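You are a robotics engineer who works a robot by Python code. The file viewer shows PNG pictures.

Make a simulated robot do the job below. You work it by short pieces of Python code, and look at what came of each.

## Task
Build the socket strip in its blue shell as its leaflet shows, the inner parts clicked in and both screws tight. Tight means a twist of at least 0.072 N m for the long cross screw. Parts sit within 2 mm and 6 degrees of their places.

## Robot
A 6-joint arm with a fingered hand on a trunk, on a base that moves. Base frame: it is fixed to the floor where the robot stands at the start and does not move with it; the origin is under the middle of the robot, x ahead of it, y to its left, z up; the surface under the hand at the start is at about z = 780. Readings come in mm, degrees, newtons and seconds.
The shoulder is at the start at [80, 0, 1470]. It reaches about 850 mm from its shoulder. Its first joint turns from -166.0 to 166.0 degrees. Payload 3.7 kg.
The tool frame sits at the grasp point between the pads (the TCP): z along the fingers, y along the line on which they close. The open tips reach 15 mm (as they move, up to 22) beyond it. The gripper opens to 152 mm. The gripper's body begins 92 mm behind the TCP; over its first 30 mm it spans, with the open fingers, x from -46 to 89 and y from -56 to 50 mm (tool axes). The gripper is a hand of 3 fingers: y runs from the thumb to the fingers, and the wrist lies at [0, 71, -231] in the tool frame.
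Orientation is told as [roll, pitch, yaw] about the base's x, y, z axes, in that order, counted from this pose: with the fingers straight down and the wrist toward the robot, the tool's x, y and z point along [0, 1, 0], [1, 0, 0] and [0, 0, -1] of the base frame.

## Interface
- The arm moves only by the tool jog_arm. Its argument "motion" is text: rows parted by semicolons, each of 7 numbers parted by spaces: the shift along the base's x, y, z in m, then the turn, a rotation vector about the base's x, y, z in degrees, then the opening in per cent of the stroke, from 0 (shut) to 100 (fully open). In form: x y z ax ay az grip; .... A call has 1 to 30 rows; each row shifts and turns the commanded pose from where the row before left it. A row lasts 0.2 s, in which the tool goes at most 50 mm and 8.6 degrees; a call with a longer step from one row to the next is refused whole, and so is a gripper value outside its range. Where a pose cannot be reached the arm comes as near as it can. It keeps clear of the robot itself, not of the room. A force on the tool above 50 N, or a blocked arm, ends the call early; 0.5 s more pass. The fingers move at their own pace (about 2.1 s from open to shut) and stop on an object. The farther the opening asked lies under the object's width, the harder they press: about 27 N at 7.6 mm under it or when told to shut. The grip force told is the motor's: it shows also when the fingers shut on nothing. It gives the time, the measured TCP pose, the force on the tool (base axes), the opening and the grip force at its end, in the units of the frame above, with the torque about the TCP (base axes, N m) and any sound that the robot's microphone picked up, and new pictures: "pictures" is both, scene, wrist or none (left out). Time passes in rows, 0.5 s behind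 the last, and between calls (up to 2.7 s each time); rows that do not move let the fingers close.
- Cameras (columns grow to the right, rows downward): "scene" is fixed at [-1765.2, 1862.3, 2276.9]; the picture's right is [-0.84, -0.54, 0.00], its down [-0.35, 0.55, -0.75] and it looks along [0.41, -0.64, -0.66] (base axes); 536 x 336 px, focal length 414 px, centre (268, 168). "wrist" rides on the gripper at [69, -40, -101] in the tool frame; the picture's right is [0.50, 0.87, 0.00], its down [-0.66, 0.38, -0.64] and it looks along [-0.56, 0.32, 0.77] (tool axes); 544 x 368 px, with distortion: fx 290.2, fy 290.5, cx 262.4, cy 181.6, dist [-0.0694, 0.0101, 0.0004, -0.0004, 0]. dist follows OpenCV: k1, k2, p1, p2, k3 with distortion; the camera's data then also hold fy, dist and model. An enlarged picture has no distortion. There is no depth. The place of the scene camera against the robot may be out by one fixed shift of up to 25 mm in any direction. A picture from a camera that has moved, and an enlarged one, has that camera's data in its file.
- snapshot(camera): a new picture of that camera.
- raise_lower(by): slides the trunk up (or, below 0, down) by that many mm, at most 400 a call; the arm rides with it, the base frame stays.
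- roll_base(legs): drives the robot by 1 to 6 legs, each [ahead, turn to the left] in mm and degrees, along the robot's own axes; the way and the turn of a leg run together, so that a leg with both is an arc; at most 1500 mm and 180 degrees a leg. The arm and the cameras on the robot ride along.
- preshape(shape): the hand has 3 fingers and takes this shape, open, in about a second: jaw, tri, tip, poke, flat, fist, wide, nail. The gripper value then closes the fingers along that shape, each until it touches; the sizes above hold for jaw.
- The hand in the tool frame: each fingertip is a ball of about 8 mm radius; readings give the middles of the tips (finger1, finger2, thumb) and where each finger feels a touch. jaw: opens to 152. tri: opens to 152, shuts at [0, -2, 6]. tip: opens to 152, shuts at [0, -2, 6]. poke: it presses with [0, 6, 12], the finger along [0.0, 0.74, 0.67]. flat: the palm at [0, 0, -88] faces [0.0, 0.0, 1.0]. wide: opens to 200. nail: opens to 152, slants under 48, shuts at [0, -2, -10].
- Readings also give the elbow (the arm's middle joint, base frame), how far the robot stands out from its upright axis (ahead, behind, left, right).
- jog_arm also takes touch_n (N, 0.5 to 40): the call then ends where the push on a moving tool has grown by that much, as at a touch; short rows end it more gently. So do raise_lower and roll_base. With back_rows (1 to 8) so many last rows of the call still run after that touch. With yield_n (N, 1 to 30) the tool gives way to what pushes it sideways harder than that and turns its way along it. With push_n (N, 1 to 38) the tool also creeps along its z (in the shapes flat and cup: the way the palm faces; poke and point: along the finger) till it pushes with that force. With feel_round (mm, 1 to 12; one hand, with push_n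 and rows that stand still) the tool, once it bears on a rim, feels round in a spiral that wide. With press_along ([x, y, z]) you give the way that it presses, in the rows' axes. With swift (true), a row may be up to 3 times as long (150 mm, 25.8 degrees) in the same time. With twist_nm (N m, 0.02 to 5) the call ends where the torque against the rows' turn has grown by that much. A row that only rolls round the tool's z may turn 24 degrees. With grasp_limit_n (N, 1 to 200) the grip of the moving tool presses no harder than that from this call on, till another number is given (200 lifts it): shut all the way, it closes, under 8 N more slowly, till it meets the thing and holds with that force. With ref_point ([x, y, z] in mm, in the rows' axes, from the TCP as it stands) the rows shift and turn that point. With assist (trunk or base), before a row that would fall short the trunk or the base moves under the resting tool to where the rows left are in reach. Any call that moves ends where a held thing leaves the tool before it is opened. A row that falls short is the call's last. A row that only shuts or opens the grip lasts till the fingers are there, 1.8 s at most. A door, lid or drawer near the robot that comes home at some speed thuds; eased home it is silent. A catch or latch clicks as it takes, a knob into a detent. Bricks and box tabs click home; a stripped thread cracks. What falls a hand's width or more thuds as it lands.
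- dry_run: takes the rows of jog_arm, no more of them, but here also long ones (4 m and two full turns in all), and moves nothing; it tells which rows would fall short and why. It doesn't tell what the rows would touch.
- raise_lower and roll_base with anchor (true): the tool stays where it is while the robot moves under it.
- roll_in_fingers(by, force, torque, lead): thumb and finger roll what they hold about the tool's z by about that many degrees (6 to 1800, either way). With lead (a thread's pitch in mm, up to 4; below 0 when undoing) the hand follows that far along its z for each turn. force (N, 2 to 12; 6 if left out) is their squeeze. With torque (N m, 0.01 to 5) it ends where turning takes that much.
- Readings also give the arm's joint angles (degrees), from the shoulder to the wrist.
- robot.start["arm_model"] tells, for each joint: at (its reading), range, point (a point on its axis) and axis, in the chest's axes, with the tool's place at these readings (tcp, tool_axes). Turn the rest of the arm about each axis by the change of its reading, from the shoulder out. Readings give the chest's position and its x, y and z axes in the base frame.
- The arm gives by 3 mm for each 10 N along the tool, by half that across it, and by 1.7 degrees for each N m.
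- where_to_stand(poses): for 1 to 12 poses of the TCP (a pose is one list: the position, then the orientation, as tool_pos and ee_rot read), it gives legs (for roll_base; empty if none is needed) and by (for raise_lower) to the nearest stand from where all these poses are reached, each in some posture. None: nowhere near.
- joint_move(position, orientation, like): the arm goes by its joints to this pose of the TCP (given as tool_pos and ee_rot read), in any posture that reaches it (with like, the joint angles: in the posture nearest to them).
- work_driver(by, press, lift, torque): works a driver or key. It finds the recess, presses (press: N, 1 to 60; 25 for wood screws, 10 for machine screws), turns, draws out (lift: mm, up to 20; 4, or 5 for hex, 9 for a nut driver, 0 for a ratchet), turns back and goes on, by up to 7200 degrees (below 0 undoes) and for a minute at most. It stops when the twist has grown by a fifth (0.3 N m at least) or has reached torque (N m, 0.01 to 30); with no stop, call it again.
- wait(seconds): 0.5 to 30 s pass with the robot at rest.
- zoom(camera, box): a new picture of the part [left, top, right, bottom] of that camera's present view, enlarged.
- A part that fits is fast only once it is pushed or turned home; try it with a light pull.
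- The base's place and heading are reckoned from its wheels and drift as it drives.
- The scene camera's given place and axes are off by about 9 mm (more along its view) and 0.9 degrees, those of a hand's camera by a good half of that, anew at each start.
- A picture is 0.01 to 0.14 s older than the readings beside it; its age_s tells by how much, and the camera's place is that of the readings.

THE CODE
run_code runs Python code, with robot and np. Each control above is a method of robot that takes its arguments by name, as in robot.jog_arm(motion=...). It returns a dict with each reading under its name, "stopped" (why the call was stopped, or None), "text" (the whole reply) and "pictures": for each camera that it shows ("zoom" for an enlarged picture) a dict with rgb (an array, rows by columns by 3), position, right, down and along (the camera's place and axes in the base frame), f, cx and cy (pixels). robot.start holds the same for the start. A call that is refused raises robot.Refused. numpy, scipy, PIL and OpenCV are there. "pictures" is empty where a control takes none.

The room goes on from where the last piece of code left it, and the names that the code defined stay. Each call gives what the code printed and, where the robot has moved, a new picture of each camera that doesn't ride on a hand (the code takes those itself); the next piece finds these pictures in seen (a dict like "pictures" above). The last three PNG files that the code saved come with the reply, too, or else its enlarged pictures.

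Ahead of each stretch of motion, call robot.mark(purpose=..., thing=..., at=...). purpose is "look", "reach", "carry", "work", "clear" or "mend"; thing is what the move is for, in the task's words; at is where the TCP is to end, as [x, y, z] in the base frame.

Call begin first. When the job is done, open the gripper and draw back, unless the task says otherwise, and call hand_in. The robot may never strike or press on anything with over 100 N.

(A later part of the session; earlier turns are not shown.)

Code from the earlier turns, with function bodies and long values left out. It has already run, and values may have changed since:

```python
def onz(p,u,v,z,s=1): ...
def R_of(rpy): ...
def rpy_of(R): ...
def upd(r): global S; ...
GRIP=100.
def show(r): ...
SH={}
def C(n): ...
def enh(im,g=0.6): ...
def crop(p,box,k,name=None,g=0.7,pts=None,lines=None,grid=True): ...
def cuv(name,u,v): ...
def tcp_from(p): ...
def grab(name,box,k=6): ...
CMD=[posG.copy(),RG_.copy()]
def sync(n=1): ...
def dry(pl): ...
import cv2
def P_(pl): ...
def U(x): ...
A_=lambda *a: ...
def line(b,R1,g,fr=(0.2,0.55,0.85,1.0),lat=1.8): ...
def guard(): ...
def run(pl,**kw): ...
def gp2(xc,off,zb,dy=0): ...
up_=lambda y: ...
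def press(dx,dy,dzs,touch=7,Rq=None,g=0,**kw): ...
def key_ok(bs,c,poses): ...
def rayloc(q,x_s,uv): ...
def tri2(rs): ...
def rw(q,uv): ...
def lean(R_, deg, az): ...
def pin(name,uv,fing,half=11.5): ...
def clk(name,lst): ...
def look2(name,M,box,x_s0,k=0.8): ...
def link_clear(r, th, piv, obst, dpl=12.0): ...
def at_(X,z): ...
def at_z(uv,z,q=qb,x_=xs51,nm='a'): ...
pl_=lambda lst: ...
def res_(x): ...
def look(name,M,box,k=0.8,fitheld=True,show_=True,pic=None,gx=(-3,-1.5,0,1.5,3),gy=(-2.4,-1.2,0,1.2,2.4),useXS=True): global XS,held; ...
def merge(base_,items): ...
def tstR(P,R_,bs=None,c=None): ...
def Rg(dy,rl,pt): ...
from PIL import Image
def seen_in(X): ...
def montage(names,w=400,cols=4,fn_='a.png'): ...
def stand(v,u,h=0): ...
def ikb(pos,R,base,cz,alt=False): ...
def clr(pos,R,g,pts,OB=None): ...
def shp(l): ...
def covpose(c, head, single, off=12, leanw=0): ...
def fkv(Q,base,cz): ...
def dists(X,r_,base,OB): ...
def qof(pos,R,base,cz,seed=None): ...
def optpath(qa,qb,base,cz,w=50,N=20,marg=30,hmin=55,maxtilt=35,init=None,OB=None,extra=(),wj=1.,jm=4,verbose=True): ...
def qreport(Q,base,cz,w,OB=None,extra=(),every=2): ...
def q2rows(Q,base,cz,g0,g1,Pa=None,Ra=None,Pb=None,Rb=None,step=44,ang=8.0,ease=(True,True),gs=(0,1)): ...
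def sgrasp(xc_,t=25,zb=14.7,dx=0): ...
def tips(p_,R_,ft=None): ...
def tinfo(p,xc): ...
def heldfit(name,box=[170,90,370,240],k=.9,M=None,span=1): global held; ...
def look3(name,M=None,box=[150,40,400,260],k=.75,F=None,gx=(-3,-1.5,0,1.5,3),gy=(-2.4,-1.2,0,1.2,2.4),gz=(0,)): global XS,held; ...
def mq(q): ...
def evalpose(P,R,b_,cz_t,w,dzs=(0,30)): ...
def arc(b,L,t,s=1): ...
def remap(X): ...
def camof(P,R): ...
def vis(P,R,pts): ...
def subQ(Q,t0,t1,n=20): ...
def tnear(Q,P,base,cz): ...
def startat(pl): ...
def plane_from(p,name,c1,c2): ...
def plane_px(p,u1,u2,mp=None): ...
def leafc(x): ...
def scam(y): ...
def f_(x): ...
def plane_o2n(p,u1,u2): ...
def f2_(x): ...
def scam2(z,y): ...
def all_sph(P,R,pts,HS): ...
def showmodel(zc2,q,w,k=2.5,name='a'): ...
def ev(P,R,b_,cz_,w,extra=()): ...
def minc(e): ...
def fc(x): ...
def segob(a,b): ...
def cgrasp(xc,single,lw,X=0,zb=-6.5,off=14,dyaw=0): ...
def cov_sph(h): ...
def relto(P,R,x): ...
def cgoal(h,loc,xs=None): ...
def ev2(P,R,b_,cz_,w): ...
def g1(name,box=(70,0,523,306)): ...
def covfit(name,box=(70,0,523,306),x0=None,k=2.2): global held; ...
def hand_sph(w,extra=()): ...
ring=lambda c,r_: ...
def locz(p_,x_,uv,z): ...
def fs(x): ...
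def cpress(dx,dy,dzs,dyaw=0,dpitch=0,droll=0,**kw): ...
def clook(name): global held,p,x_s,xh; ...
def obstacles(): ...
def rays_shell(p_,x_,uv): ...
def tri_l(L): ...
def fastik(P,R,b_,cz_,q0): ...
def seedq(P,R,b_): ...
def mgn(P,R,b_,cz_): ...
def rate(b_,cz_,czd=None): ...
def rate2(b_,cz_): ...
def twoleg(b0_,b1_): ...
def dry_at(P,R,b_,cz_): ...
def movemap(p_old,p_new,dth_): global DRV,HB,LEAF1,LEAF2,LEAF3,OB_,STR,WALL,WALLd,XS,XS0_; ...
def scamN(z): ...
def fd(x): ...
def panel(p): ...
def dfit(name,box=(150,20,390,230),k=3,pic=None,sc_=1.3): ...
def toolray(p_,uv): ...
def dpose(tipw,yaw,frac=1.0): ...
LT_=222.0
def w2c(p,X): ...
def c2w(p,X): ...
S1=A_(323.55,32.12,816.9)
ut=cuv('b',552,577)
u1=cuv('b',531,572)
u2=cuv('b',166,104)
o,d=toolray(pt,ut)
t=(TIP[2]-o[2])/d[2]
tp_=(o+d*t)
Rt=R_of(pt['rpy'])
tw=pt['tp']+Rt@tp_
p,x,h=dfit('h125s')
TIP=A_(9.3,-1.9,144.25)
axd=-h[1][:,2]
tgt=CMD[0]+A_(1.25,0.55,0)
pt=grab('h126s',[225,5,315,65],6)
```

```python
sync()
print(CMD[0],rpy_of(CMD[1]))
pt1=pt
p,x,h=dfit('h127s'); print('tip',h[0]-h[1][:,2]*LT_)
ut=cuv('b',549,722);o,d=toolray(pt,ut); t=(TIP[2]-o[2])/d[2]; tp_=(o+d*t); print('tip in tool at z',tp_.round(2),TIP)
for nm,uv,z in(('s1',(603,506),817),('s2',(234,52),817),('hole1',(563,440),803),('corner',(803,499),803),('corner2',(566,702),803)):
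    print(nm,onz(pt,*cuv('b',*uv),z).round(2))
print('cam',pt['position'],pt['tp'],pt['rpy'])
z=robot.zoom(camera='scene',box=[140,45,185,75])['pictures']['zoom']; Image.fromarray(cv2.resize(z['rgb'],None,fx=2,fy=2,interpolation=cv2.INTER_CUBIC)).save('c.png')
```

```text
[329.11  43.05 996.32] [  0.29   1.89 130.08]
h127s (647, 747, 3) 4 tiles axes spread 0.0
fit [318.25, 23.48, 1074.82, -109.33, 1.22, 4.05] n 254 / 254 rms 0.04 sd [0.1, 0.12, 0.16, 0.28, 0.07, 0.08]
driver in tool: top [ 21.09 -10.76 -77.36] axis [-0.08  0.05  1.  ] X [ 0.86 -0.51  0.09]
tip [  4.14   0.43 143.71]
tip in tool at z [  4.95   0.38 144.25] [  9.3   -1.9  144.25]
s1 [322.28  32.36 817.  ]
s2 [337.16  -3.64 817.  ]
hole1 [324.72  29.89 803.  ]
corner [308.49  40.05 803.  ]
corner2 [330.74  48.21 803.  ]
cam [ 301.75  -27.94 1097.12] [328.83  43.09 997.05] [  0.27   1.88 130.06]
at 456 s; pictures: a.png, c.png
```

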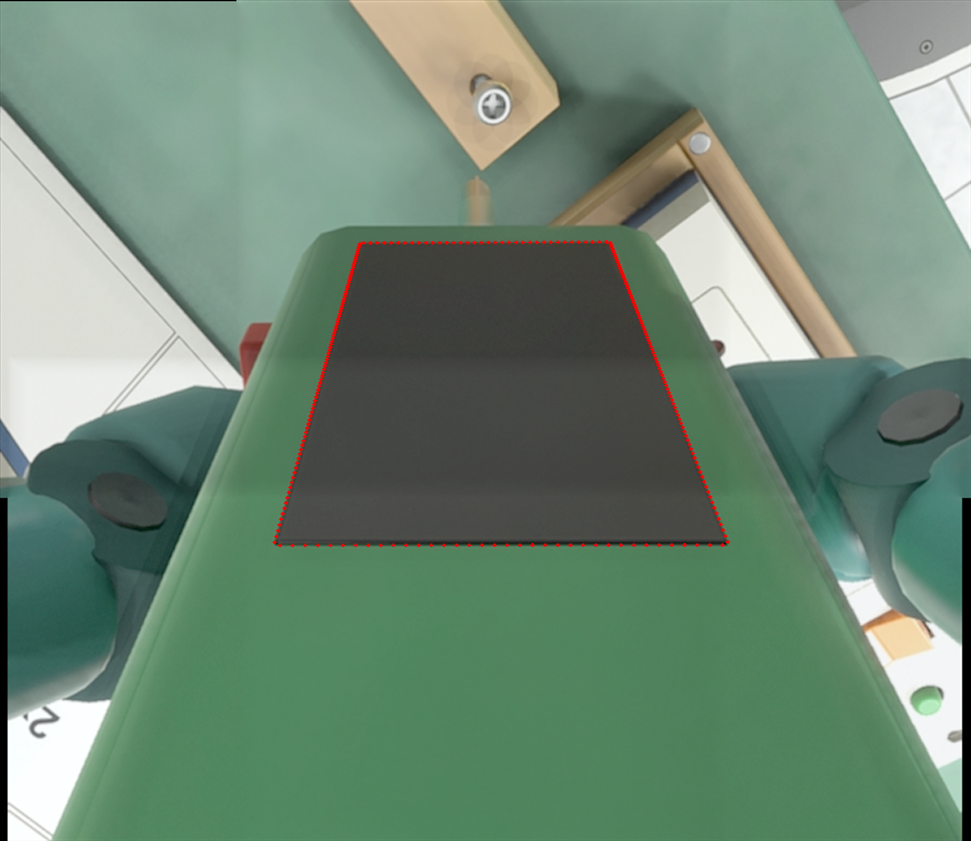

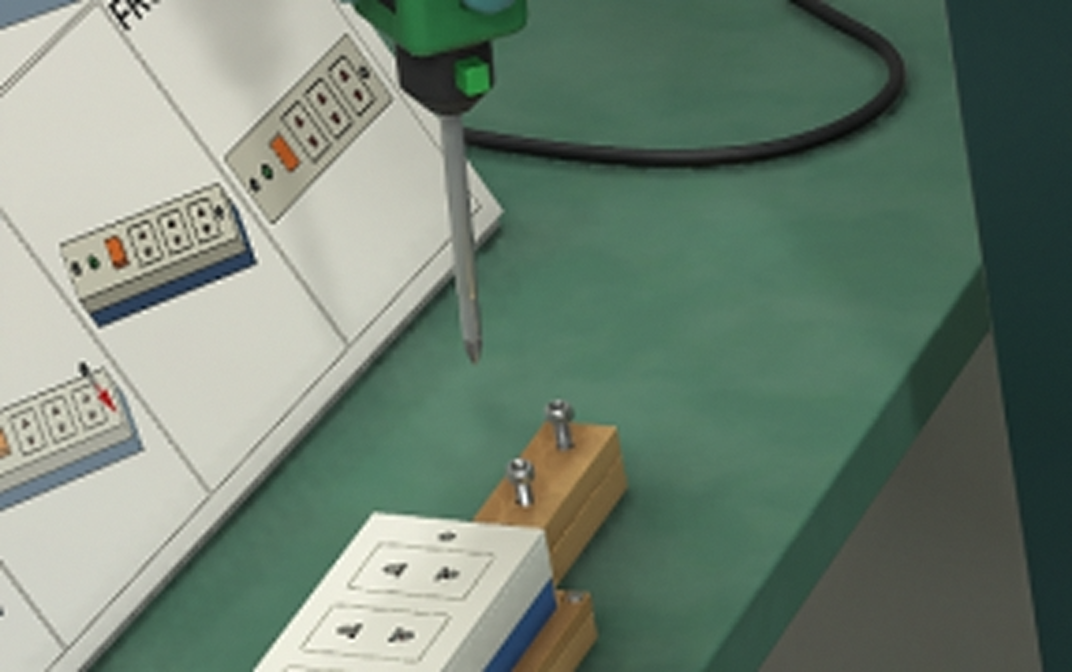

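```python
def avgzoom(cam,box,n=6):
    zs=[robot.zoom(camera=cam,box=box)['pictures']['zoom'] for i in range(n)]
    z=dict(zs[0]); z['rgb']=np.mean([q['rgb'].astype(float) for q in zs],0).astype(np.uint8); return z
z=avgzoom('scene',[155,55,171,65],4); Image.fromarray(cv2.resize(enh(z['rgb'],0.8),None,fx=2,fy=2,interpolation=cv2.INTER_CUBIC)).save('c.png'); zsc=z
z=avgzoom('wrist',[254,52,284,72],4); Image.fromarray(cv2.resize(enh(z['rgb'],0.8),None,fx=2,fy=2,interpolation=cv2.INTER_CUBIC)).save('a.png'); zw=z
print(zsc['f'],zw['f'])
z=avgzoom('wrist',[257,34,287,54],4); Image.fromarray(cv2.resize(enh(z['rgb'],0.8),None,fx=2,fy=2,interpolation=cv2.INTER_CUBIC)).save('b.png'); zs1=z
```

```text
6617.9 4072.4
at 456 s; pictures: c.png, a.png, b.png
```

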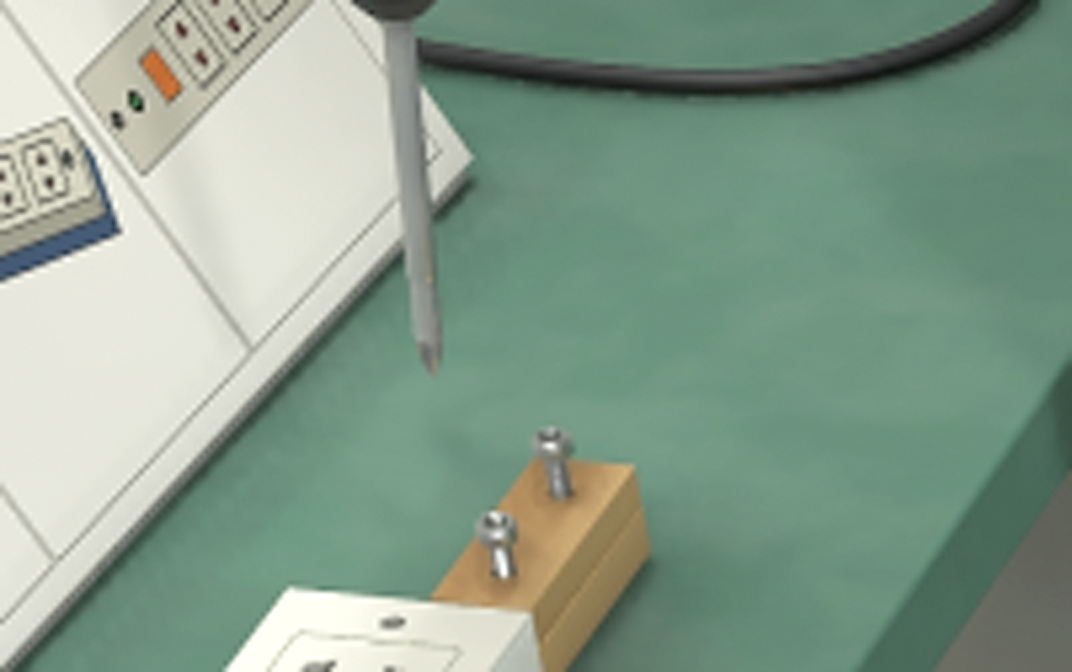

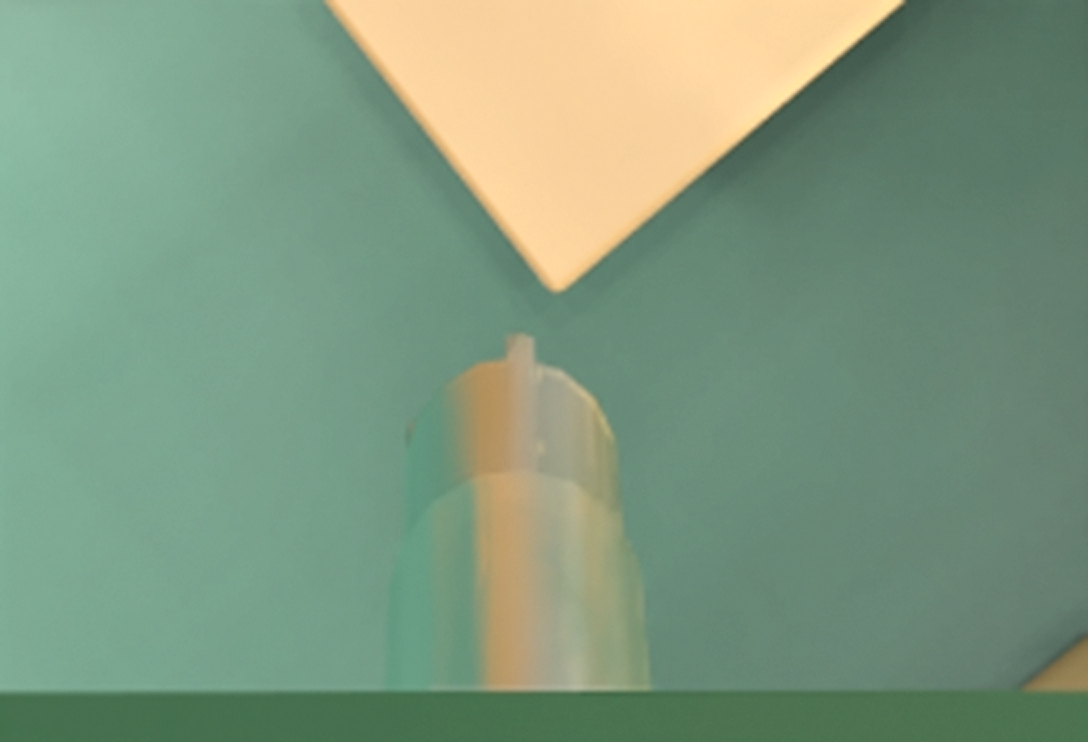

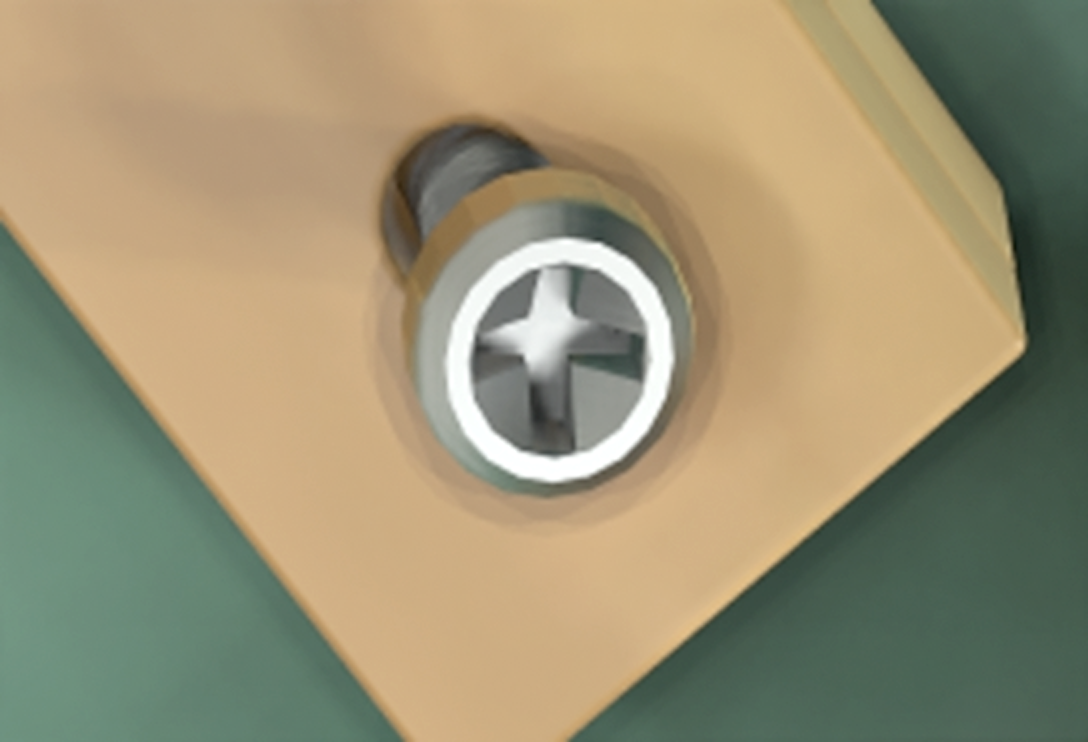

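```python
def wz(z,name):
    p={k:np.array(z[k]) if k in('position','right','down','along') else z[k] for k in('position','right','down','along','f','cx','cy','rgb')}; p['cam']='wrist'
    p['tp'],Rt=tcp_from(p); p['rpy']=rpy_of(Rt); SH[name]=p; return C(name)
qw=wz(zw,'h128s'); qs1=wz(zs1,'h129s')
h2=lambda u,v:((u+.5)/2-.5,(v+.5)/2-.5)
qs=scamN(zsc)
crop(pt1,[0,0,pt1['rgb'].shape[1],pt1['rgb'].shape[0]],2,'b0')
for zh in (815,817,819):
    s2=onz(pt1,*cuv('b0',234,52),zh); s1=onz(qs1,*h2(559,360),zh-.3); c1=onz(qs1,*h2(1025,345),zh-14.2)
    offs=[]
    for X,uv in((s2,(551,434)),(s1,(496,519))):
        o,d=rw(qs,h2(*uv)); offs.append((X-o)-d*((X-o)@d))
    off=np.mean(offs,0)
    o,d=rw(qs,h2(433,376)); 
    ow,dw=rw(qw,h2(511,443)); Rt=R_of(qw['rpy']); ax=Rt@(-h[1][:,2])
    X,res=tri_l([(o+off,d),(ow+ax*4.5,dw)])
    print(zh,'offs',np.round(offs,1).tolist(),'tip',X.round(2),res,'tool',(Rt.T@(X-qw['tp'])).round(2),'s1',s1.round(2),'s2',s2.round(2),'c1',c1.round(2))
```

```text
815 offs [[-1.1, 0.1, -1.7], [-1.3, -0.1, -1.6]] tip [328.39  38.5  850.55] [0.05, 0.05] tool [  2.6    1.58 146.54] s1 [322.45  32.94 814.7 ] s2 [337.41  -3.47 815.  ] c1 [308.61  40.67 800.8 ]
817 offs [[-0.8, -0.7, -0.1], [-0.9, -1.0, 0.1]] tip [328.24  38.04 852.45] [0.03, 0.03] tool [  3.02   1.26 144.65] s1 [322.31  32.51 816.7 ] s2 [337.16  -3.64 817.  ] c1 [308.56  40.21 802.8 ]
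819 offs [[-0.4, -1.5, 1.5], [-0.6, -1.9, 1.7]] tip [328.09  37.57 854.34] [0.1, 0.1] tool [  3.44   0.93 142.77] s1 [322.16  32.08 818.7 ] s2 [336.9   -3.81 819.  ] c1 [308.52  39.75 804.8 ]
at 456 s; pictures: b0.png
```

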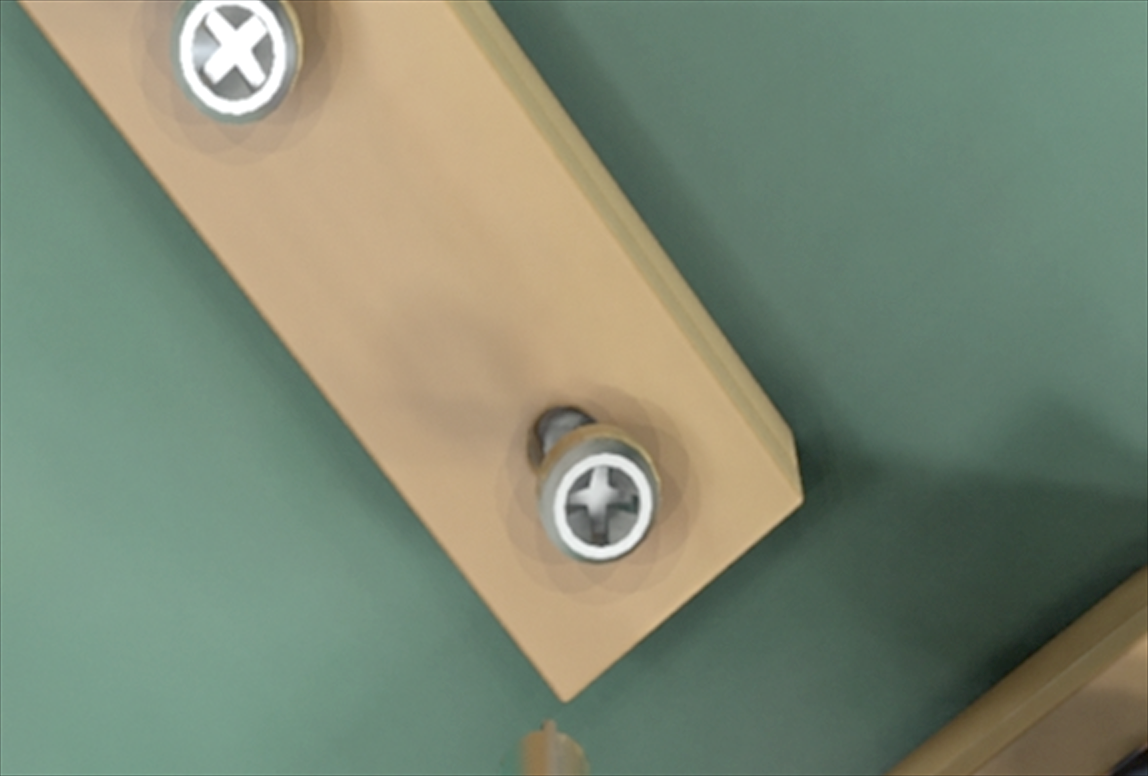

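```python
TIP=A_(3.02,1.26,144.65); axd=U3=(-h[1][:,2]).copy(); print(axd, np.degrees(np.arccos(axd[2])))
S1=w2c(qs1,A_(322.5,32.35,816.7)); H1=w2c(qs1,A_(324.72,30.49,817)); S2=w2c(pt1,A_(337.16,-3.64,817.))
print(S1,H1,S2)
P,R=dpose(S1+A_(0,0,4.0),130); print(P,rpy_of(R))
pl=line(P,R,GRIP,fr=(0.15,0.35,0.55,0.75,0.9,1.0),lat=1.6); dry(pl)
robot.mark(purpose='mend',thing='first screw',at=P.round(1).tolist())
r=run(pl,touch_n=4)
def tipshot(name,box=(250,28,300,72),k=2):
    z=avgzoom('wrist',list(box),3); q=wz(z,name); q['rgb']=z['rgb']; return q
q=tipshot('h130s'); crop(q,[0,0,544,368],2,'b',g=0.8,pts=[c2w(q,S1),c2w(q,CMD[0]+CMD[1]@(TIP-4.5*axd))]);
```

```text
[-0.08  0.05  1.  ] 5.247433779876677
[322.78  32.25 815.98] [325.    30.39 816.28] [337.45  -3.73 816.29]
[329.67  45.9  963.86] [  4.38   2.89 130.11]
every row is in reach
{'stopped': None, 'time_s': 458.0, 'tool_pos': [328.6, 45.3, 963.4], 'ee_rot': [4.4, 3.0, 130.1], 'force': [-0.5, 0.2, -3.0], 'ft_torque': [0.04, -0.04, 0.01], 'grip_width': 38.8, 'grip_force': 27.0, 'joint angles': [76.8, -15.3, 0.0, 124.5, -40.5, -92.3, -122.3]}
   fingertips: [[28.2, 15.5, 5.5], [-8.6, 4.9, 2.9], [-0.3, -25.8, 4.9]]
   touch: [[25.8, 11.7, 5.5], [-6.1, 3.3, 3.3], [1.5, -23.1, 5.4]]
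   joints allow a turn about the tool's z of: [30.0, -40.0]
  reading-cmd vuz [-1.22 -0.15 -0.46]
at 458 s; pictures: scene, b.png
```

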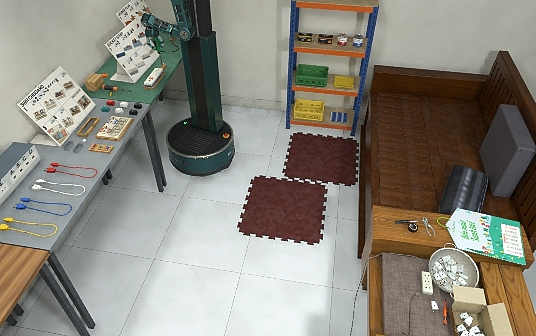

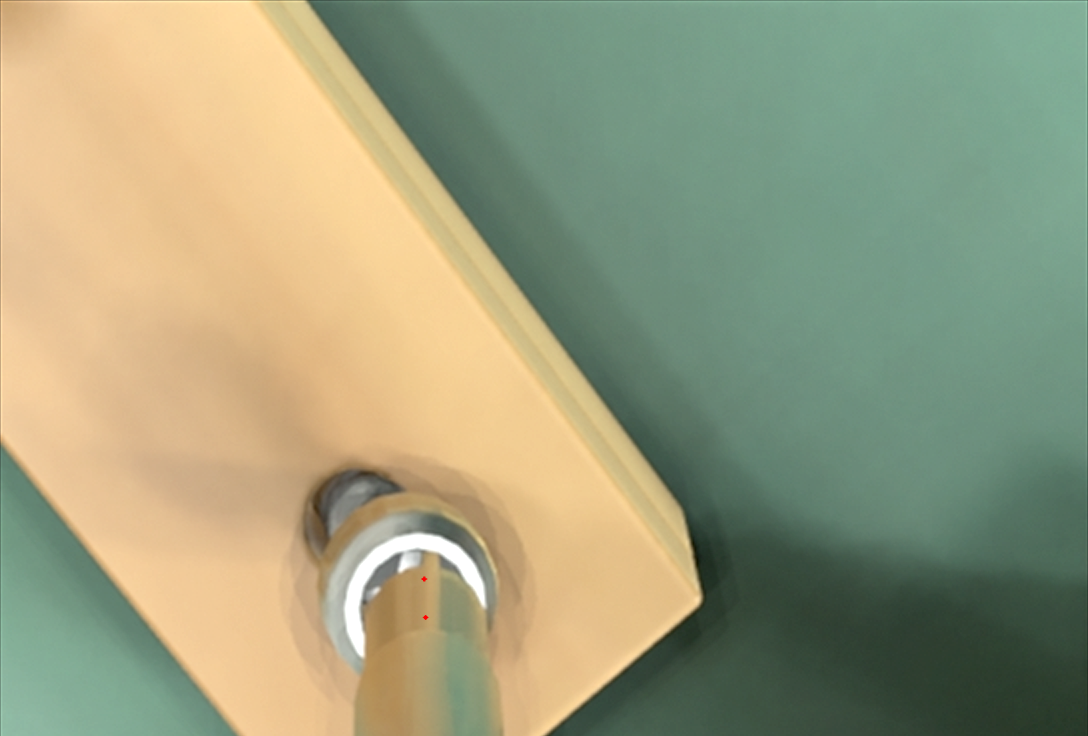

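```python
zsc=avgzoom('scene',[155,58,171,68],4); qs=scamN(zsc); crop(qs,[180,80,380,240],5,'c',g=0.8)
q2=grab('h131s',[225,5,315,65],6); crop(q2,[0,0,q2['rgb'].shape[1],q2['rgb'].shape[0]],2,'a')
crop(q,[130,200,380,368],4,'b',g=0.8);
```

```text
h131s (388, 574, 3) 1 tiles axes spread 0.0
at 458 s; pictures: c.png, a.png, b.png
```

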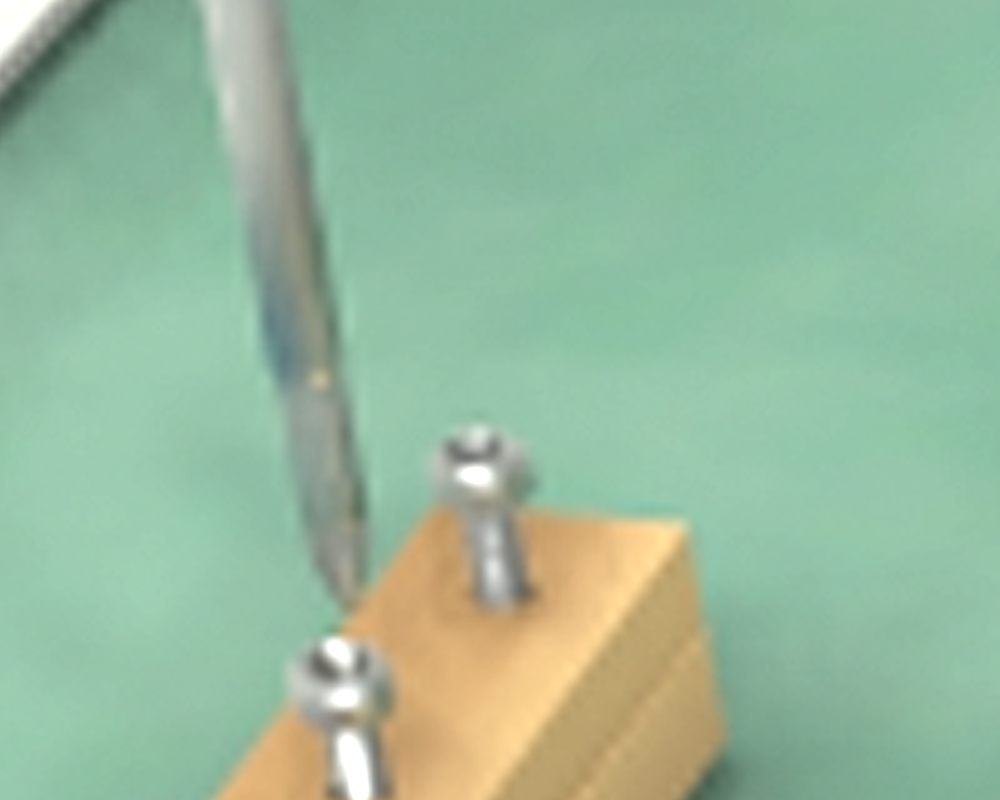

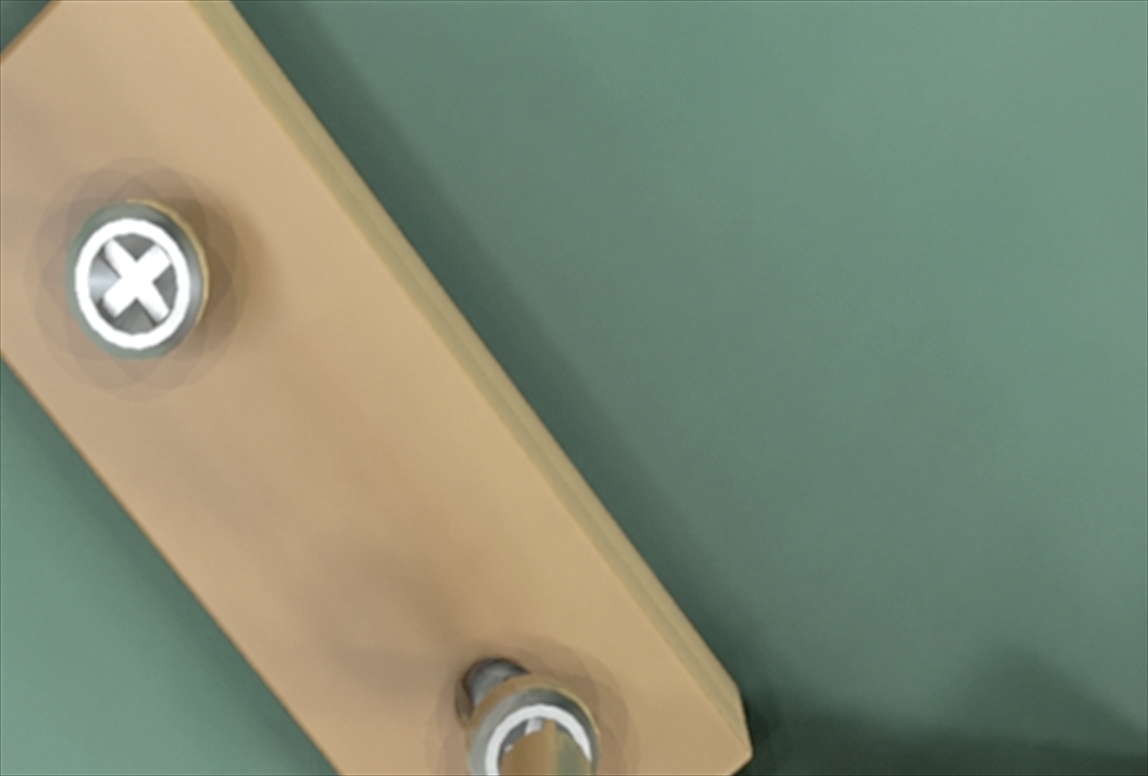

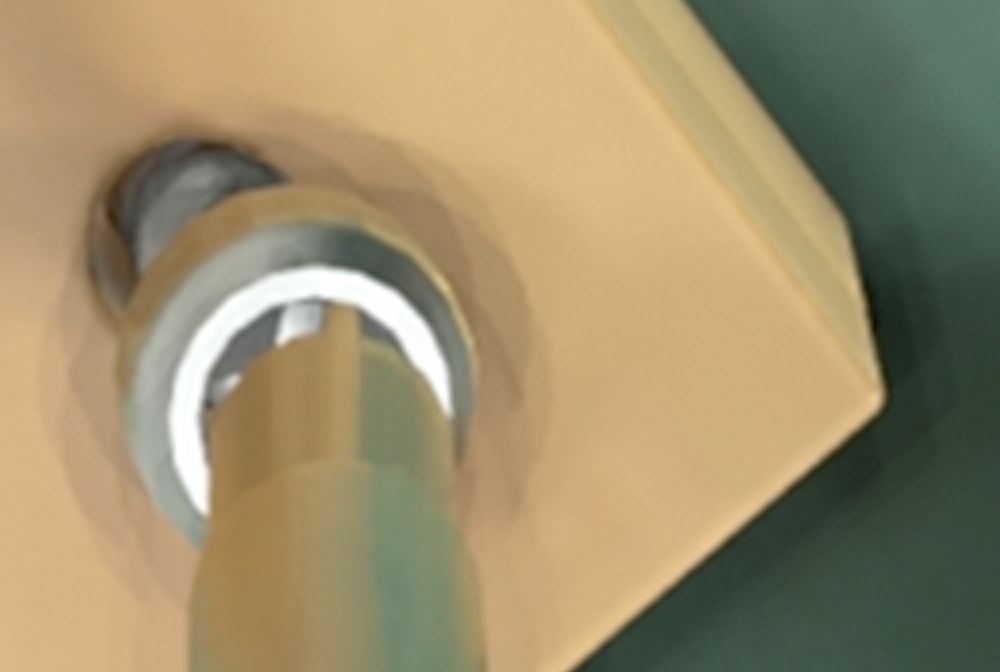

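```python
def tipoff(qw_,uv_head,uv_wing,qs_,sv_head,sv_tip,L=4.5,verbose=True):
    Rt=R_of(qw_['rpy']); ax=Rt@axd
    ow,dw=rw(qw_,uv_wing); ot,dt=toolray(qw_,uv_wing); t=(TIP[2]-L*axd[2]-ot[2])/dt[2]; tt=ot+dt*t+L*axd; T=qw_['tp']+Rt@tt
    o,d=rw(qs_,sv_tip); off=(T-o)-d*((T-o)@d)
    o,d=rw(qs_,sv_head); X,res=tri_l([(o+off,d),rw(qw_,uv_head)])
    if verbose: print('tip tool',tt.round(2),'tip',T.round(2),'head',X.round(2),res,'head-tip',(X-T).round(2),'off',off.round(1))
    return tt,T,X
tt,T,X=tipoff(q,cuv('b',311,417),cuv('b',332,431),qs,cuv('c',338,660),cuv('c',350,607))
print('s2',onz(q2,*cuv('a',133,284),X[2]+.3).round(2),'corner',onz(q,*cuv('b',885,400),X[2]-13.9).round(2),'hole',onz(q,*cuv('b',200,255),X[2]-13.9).round(2))
print('prev  s2 [337.16 -3.64] c1 [308.56 40.21] s1 [322.31 32.51]')
```

```text
tip tool [  3.1    1.24 144.65] tip [322.91  30.64 819.93] head [323.97  32.12 815.1 ] [0.07, 0.07] head-tip [ 1.06  1.48 -4.83] off [-0.6 -0.3 -0.5]
s2 [338.88  -4.2  815.4 ] corner [310.08  39.75 801.2 ] hole [326.33  30.03 801.2 ]
prev  s2 [337.16 -3.64] c1 [308.56 40.21] s1 [322.31 32.51]
at 458 s; pictures: none, as the robot has not moved
```

```python
P0=CMD[0].copy(); R=CMD[1].copy()
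pl=P_([(P0+A_(1.1,1.15,-1.5),R,GRIP)]+[(P0+A_(1.1,1.15,-z),R,GRIP) for z in (3,4.5,6,7.5,9,10.5)])
robot.mark(purpose='mend',thing='first screw onto the driver bit',at=(P0+A_(1.1,1.15,-8)).round(1).tolist())
r=run(pl,touch_n=2.5); print(CMD[0]-P0)
q=tipshot('h132s'); crop(q,[100,170,400,368],3.5,'b',g=0.8)
zsc=avgzoom('scene',[155,58,171,68],4); qs=scamN(zsc); crop(qs,[180,110,380,270],5,'c',g=0.8);
```

```text
{'stopped': "stopped in row 7: the force on the tool changed by as much as was asked; the commanded pose now lies on the row's line, as far along as the tool got", 'time_s': 460.1, 'tool_pos': [331.8, 47.1, 955.0], 'ee_rot': [4.4, 3.0, 130.1], 'force': [-0.7, -0.2, -2.5], 'ft_torque': [0.03, -0.05, 0.0], 'grip_width': 38.8, 'grip_force': 27.0, 'joint angles': [76.6, -15.2, 0.0, 122.7, -40.6, -91.2, -121.1]}
   fingertips: [[28.2, 15.5, 5.5], [-8.6, 4.9, 2.9], [-0.3, -25.8, 4.9]]
   touch: [[25.5, 11.4, 5.5], [-5.3, 2.8, 4.9], [2.2, -23.5, 4.7]]
   joints allow a turn about the tool's z of: [30.0, -40.0]
   stopped in row 7: the force on the tool changed by as much as was asked; the commanded pose now lies on the row's line, as far along as the tool got
  reading-cmd vuz [ 0.97 -0.35  1.64]
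[ 1.9   1.42 -7.53]
at 460 s; pictures: scene, b.png, c.png
```

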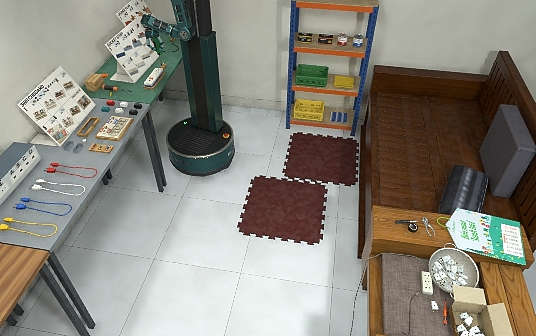

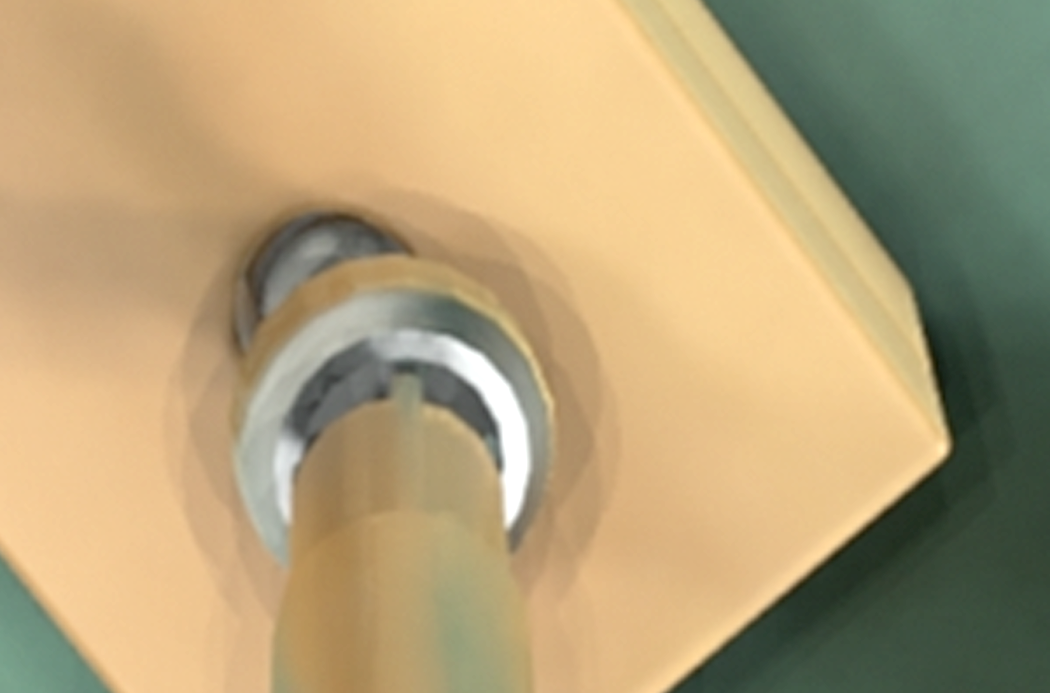

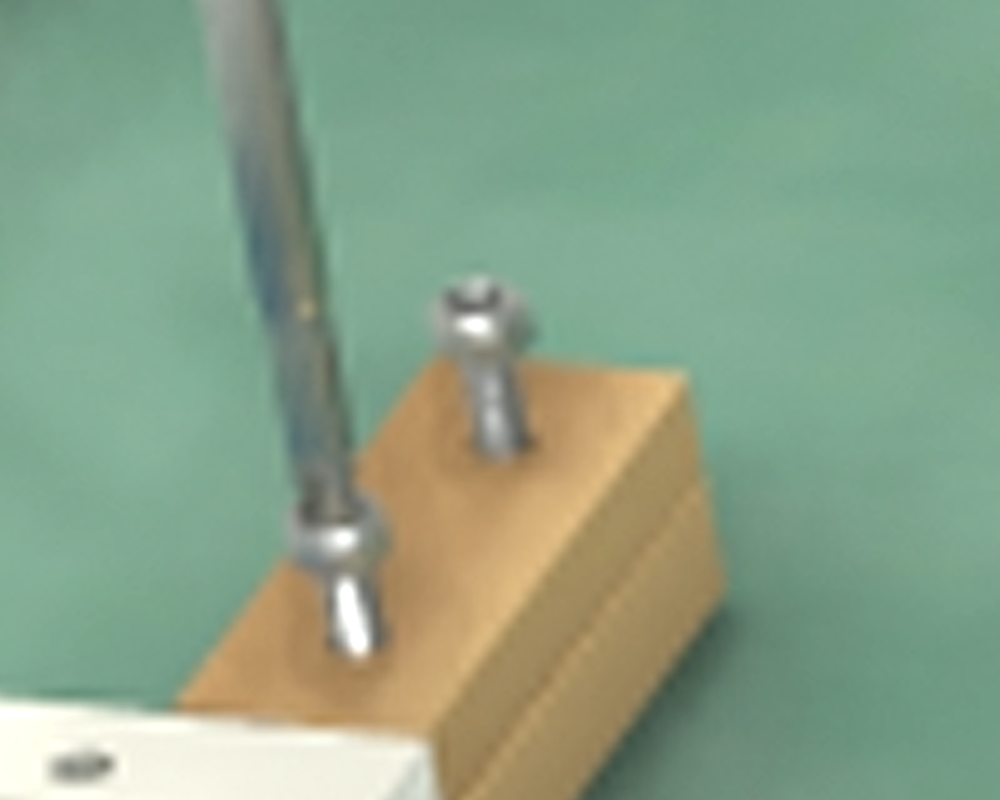

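```python
Rt=R_of(q['rpy']); T=q['tp']+Rt@TIP; zh=T[2]+3.8
hd_=onz(q,*cuv('b',402,466),zh); co=onz(q,*cuv('b',949,447),zh-13.9); print(T.round(2),hd_.round(2),co.round(2)); d=(co+A_(16.2,-9.72,0)-hd_); print('to hole',d)
d[2]=0; d*=0.9
P0=CMD[0].copy(); R=CMD[1].copy()
pl=P_([(P0+d*0.33+A_(0,0,-0.5),R,GRIP),(P0+d*0.67+A_(0,0,-0.8),R,GRIP),(P0+d+A_(0,0,-1.0),R,GRIP),(P0+d+A_(0,0,-1.0),R,GRIP),(P0+d+A_(0,0,-1.0),R,GRIP)])
robot.mark(purpose='work',thing='first screw onto the driver bit',at=(P0+d).round(1).tolist())
r=run(pl)
q=tipshot('h133s'); crop(q,[100,170,400,368],3.5,'b',g=0.8)
zsc=avgzoom('scene',[155,58,171,68],4); qs=scamN(zsc); crop(qs,[180,110,380,270],5,'c',g=0.8);
```

```text
[324.53  33.89 813.78] [324.21  33.63 817.58] [309.47  41.51 803.68]
to hole [  1.46  -1.84 -13.9 ]
{'stopped': None, 'time_s': 461.1, 'tool_pos': [332.9, 44.2, 954.6], 'ee_rot': [4.4, 3.0, 130.1], 'force': [0.3, -0.2, -0.6], 'ft_torque': [-0.02, 0.01, -0.02], 'grip_width': 38.8, 'grip_force': 27.3, 'joint angles': [77.1, -15.1, 0.0, 122.6, -40.4, -90.8, -121.5]}
   mean force: [-0.22, -0.34, -0.4]
   fingertips: [[28.2, 15.5, 5.5], [-8.6, 4.9, 2.9], [-0.3, -25.8, 4.9]]
   touch: [[26.3, 12.4, 5.0], [-5.8, 3.1, 4.0], [1.6, -22.9, 4.4]]
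   joints allow a turn about the tool's z of: [30.0, -40.0]
  reading-cmd vuz [-0.54 -1.36 -0.73]
at 461 s; pictures: scene, b.png, c.png
```

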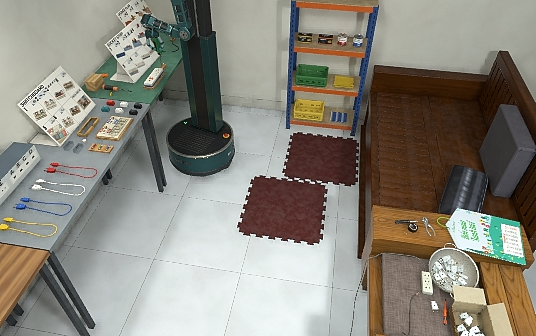

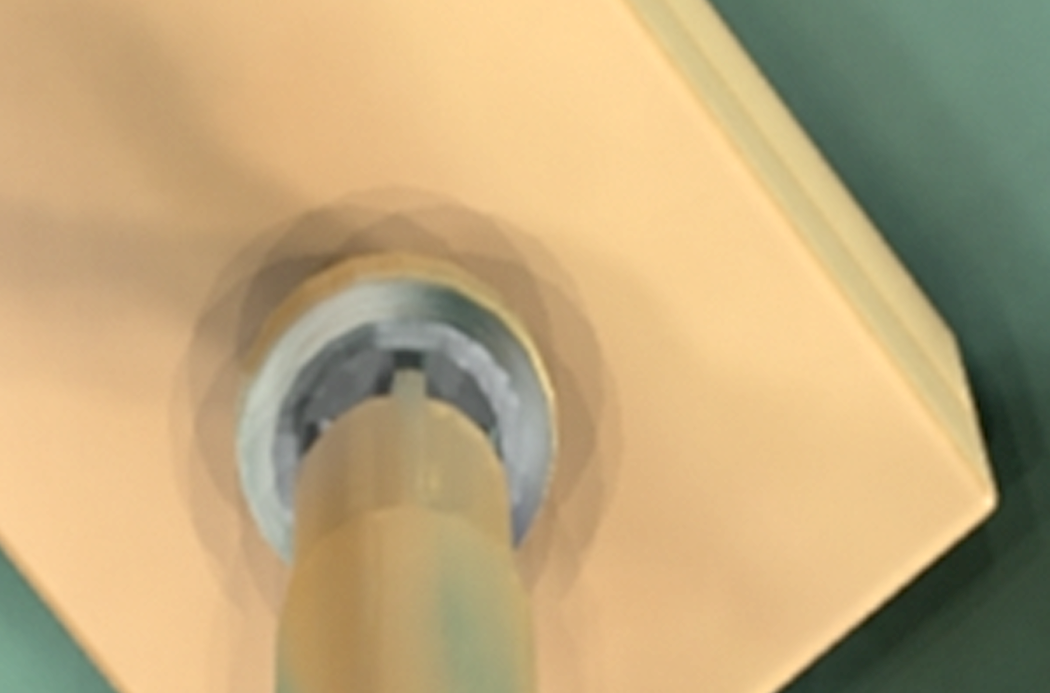

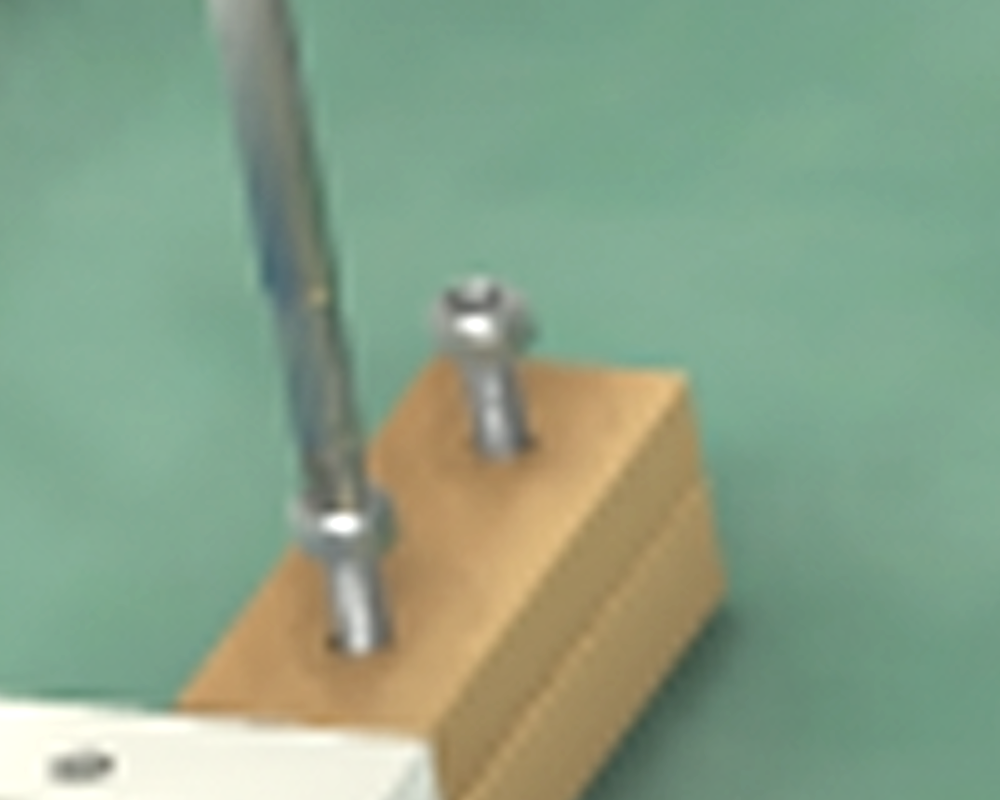

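```python
P0=CMD[0].copy(); R=CMD[1].copy(); SEAT1=(P0.copy(),R.copy())
pl=P_([(P0+A_(0,0,z),R,GRIP) for z in (0.8,1.8,3,4.5,6,7.5)])
robot.mark(purpose='carry',thing='first screw',at=(P0+A_(0,0,30)).round(1).tolist())
r=run(pl)
q=tipshot('h134s'); crop(q,[100,170,400,368],3.5,'b',g=0.8)
zsc=avgzoom('scene',[155,58,171,68],2); qs=scamN(zsc); crop(qs,[180,110,380,270],5,'c',g=0.8);
```

```text
{'stopped': None, 'time_s': 462.9, 'tool_pos': [331.0, 44.4, 963.6], 'ee_rot': [4.3, 2.9, 130.1], 'force': [0.5, -0.6, -4.1], 'ft_torque': [0.02, -0.05, 0.0], 'grip_width': 38.7, 'grip_force': 27.1, 'joint angles': [76.9, -14.9, 0.0, 124.0, -40.5, -92.2, -122.4]}
   fingertips: [[28.2, 15.5, 5.5], [-8.6, 4.9, 2.9], [-0.3, -25.8, 4.9]]
   touch: [[26.1, 12.6, 5.1], [-4.7, 3.4, 4.2], [1.1, -22.6, 4.9]]
   joints allow a turn about the tool's z of: [30.0, -40.0]
  reading-cmd vuz [-2.22 -0.46  0.77]
at 463 s; pictures: scene, b.png, c.png
```

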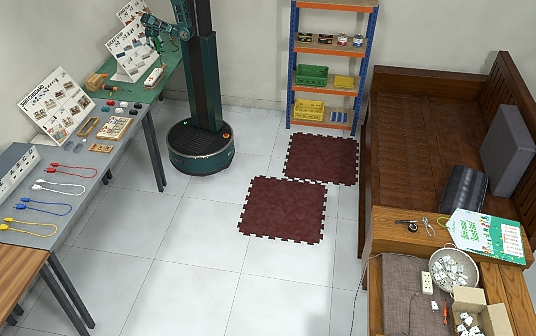

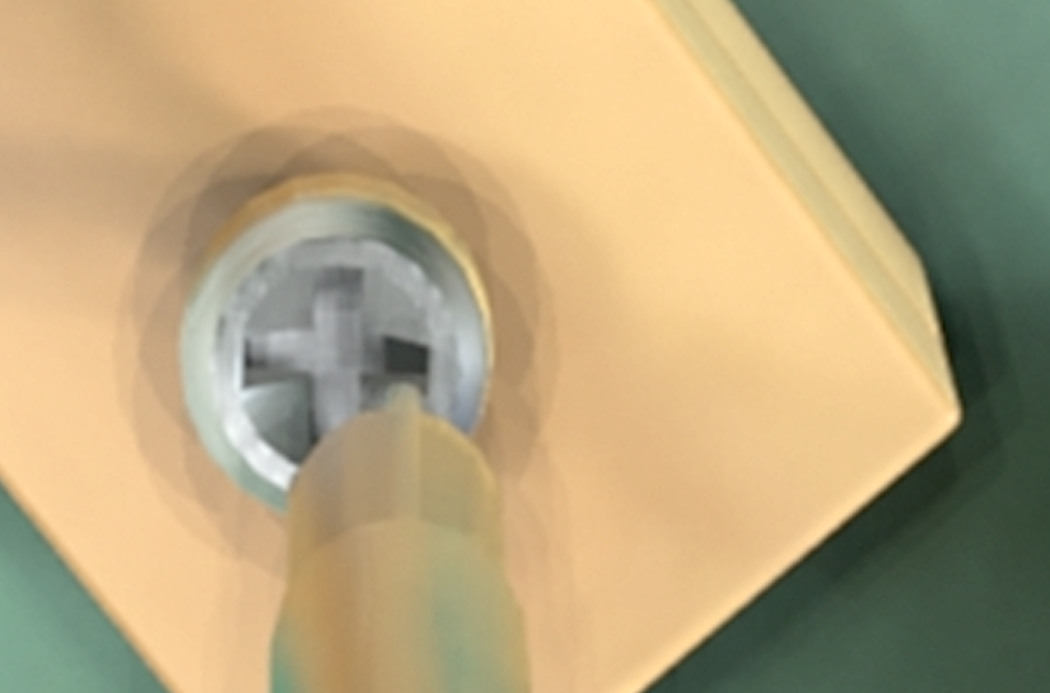

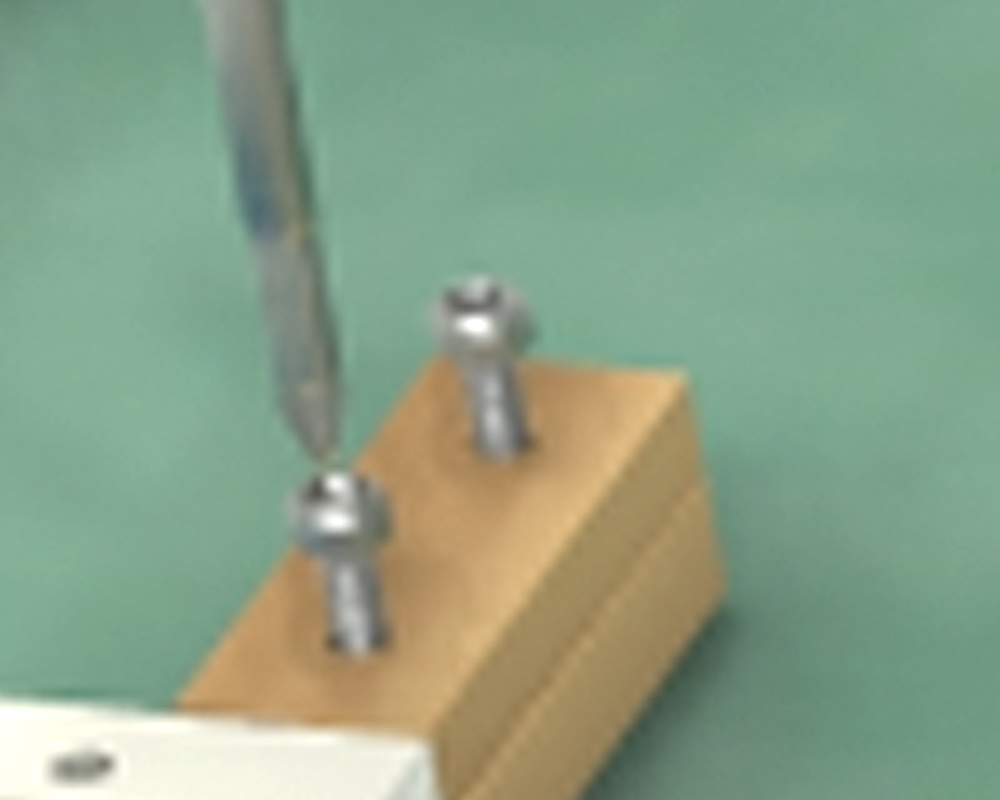

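```python
z=avgzoom('scene',[100,25,164,85],2); Image.fromarray(cv2.resize(z['rgb'],None,fx=2,fy=2,interpolation=cv2.INTER_CUBIC)).save('c.png')
z=avgzoom('scene',[140,25,180,62],2); Image.fromarray(cv2.resize(z['rgb'],None,fx=2,fy=2,interpolation=cv2.INTER_CUBIC)).save('b.png')
z=avgzoom('wrist',[40,140,220,340],2); Image.fromarray(cv2.resize(enh(z['rgb'],0.8),None,fx=2,fy=2,interpolation=cv2.INTER_CUBIC)).save('a.png')
print([ (k,v['rgb'].shape) for k,v in SH.items() if v['rgb'].shape[1]>1200][:60])
```

```text
[('h0', (1209, 1778, 3)), ('h1', (1209, 1778, 3)), ('h2', (1209, 1778, 3)), ('h2s', (1260, 1320, 3)), ('h3', (1209, 1778, 3)), ('h3s', (1977, 1316, 3)), ('h4', (1209, 1778, 3)), ('h5', (974, 1288, 3)), ('h10s', (1748, 1603, 3)), ('h11s', (1748, 1603, 3)), ('h12s', (1748, 1603, 3)), ('h13s', (1748, 1603, 3)), ('h14s', (1748, 1603, 3)), ('h15s', (1748, 1603, 3)), ('h18s', (1748, 1603, 3)), ('h19s', (1181, 1578, 3)), ('h34s', (1610, 1310, 3)), ('h35s', (1610, 1310, 3)), ('h37s', (1748, 1603, 3)), ('h38s', (1748, 1603, 3)), ('h39s', (1748, 1603, 3)), ('h46s', (1722, 1426, 3)), ('h64s', (1160, 1290, 3)), ('h65s', (1160, 1290, 3)), ('h69s', (1470, 1353, 3)), ('h70s', (1219, 1286, 3)), ('h75s', (1427, 1872, 3)), ('h76s', (1794, 1554, 3)), ('h77s', (1486, 1566, 3)), ('h78s', (913, 1219, 3)), ('h79s', (913, 1219, 3)), ('h80s', (913, 1219, 3)), ('h81s', (913, 1219, 3)), ('h82s', (1357, 1552, 3)), ('h83s', (1244, 1327, 3)), ('h84s', (1244, 1327, 3)), ('h85s', (1244, 1327, 3)), ('h86s', (1209, 1778, 3)), ('h89s', (1209, 1778, 3)), ('h90s', (1209, 1778, 3)), ('h93s', (913, 1219, 3)), ('h94s', (913, 1219, 3)), ('h95s', (913, 1219, 3)), ('h96s', (1285, 1424, 3)), ('h97s', (913, 1219, 3)), ('h98s', (1609, 1327, 3)), ('h99s', (1609, 1327, 3)), ('h100s', (1244, 1327, 3)), ('h101s',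 (1209, 1778, 3)), ('h102s', (1209, 1778, 3)), ('h103s', (1209, 1778, 3)), ('h104s', (1209, 1778, 3)), ('h105s', (1209, 1778, 3)), ('h122s', (1209, 1778, 3))]
at 463 s; pictures: c.png, b.png, a.png
```

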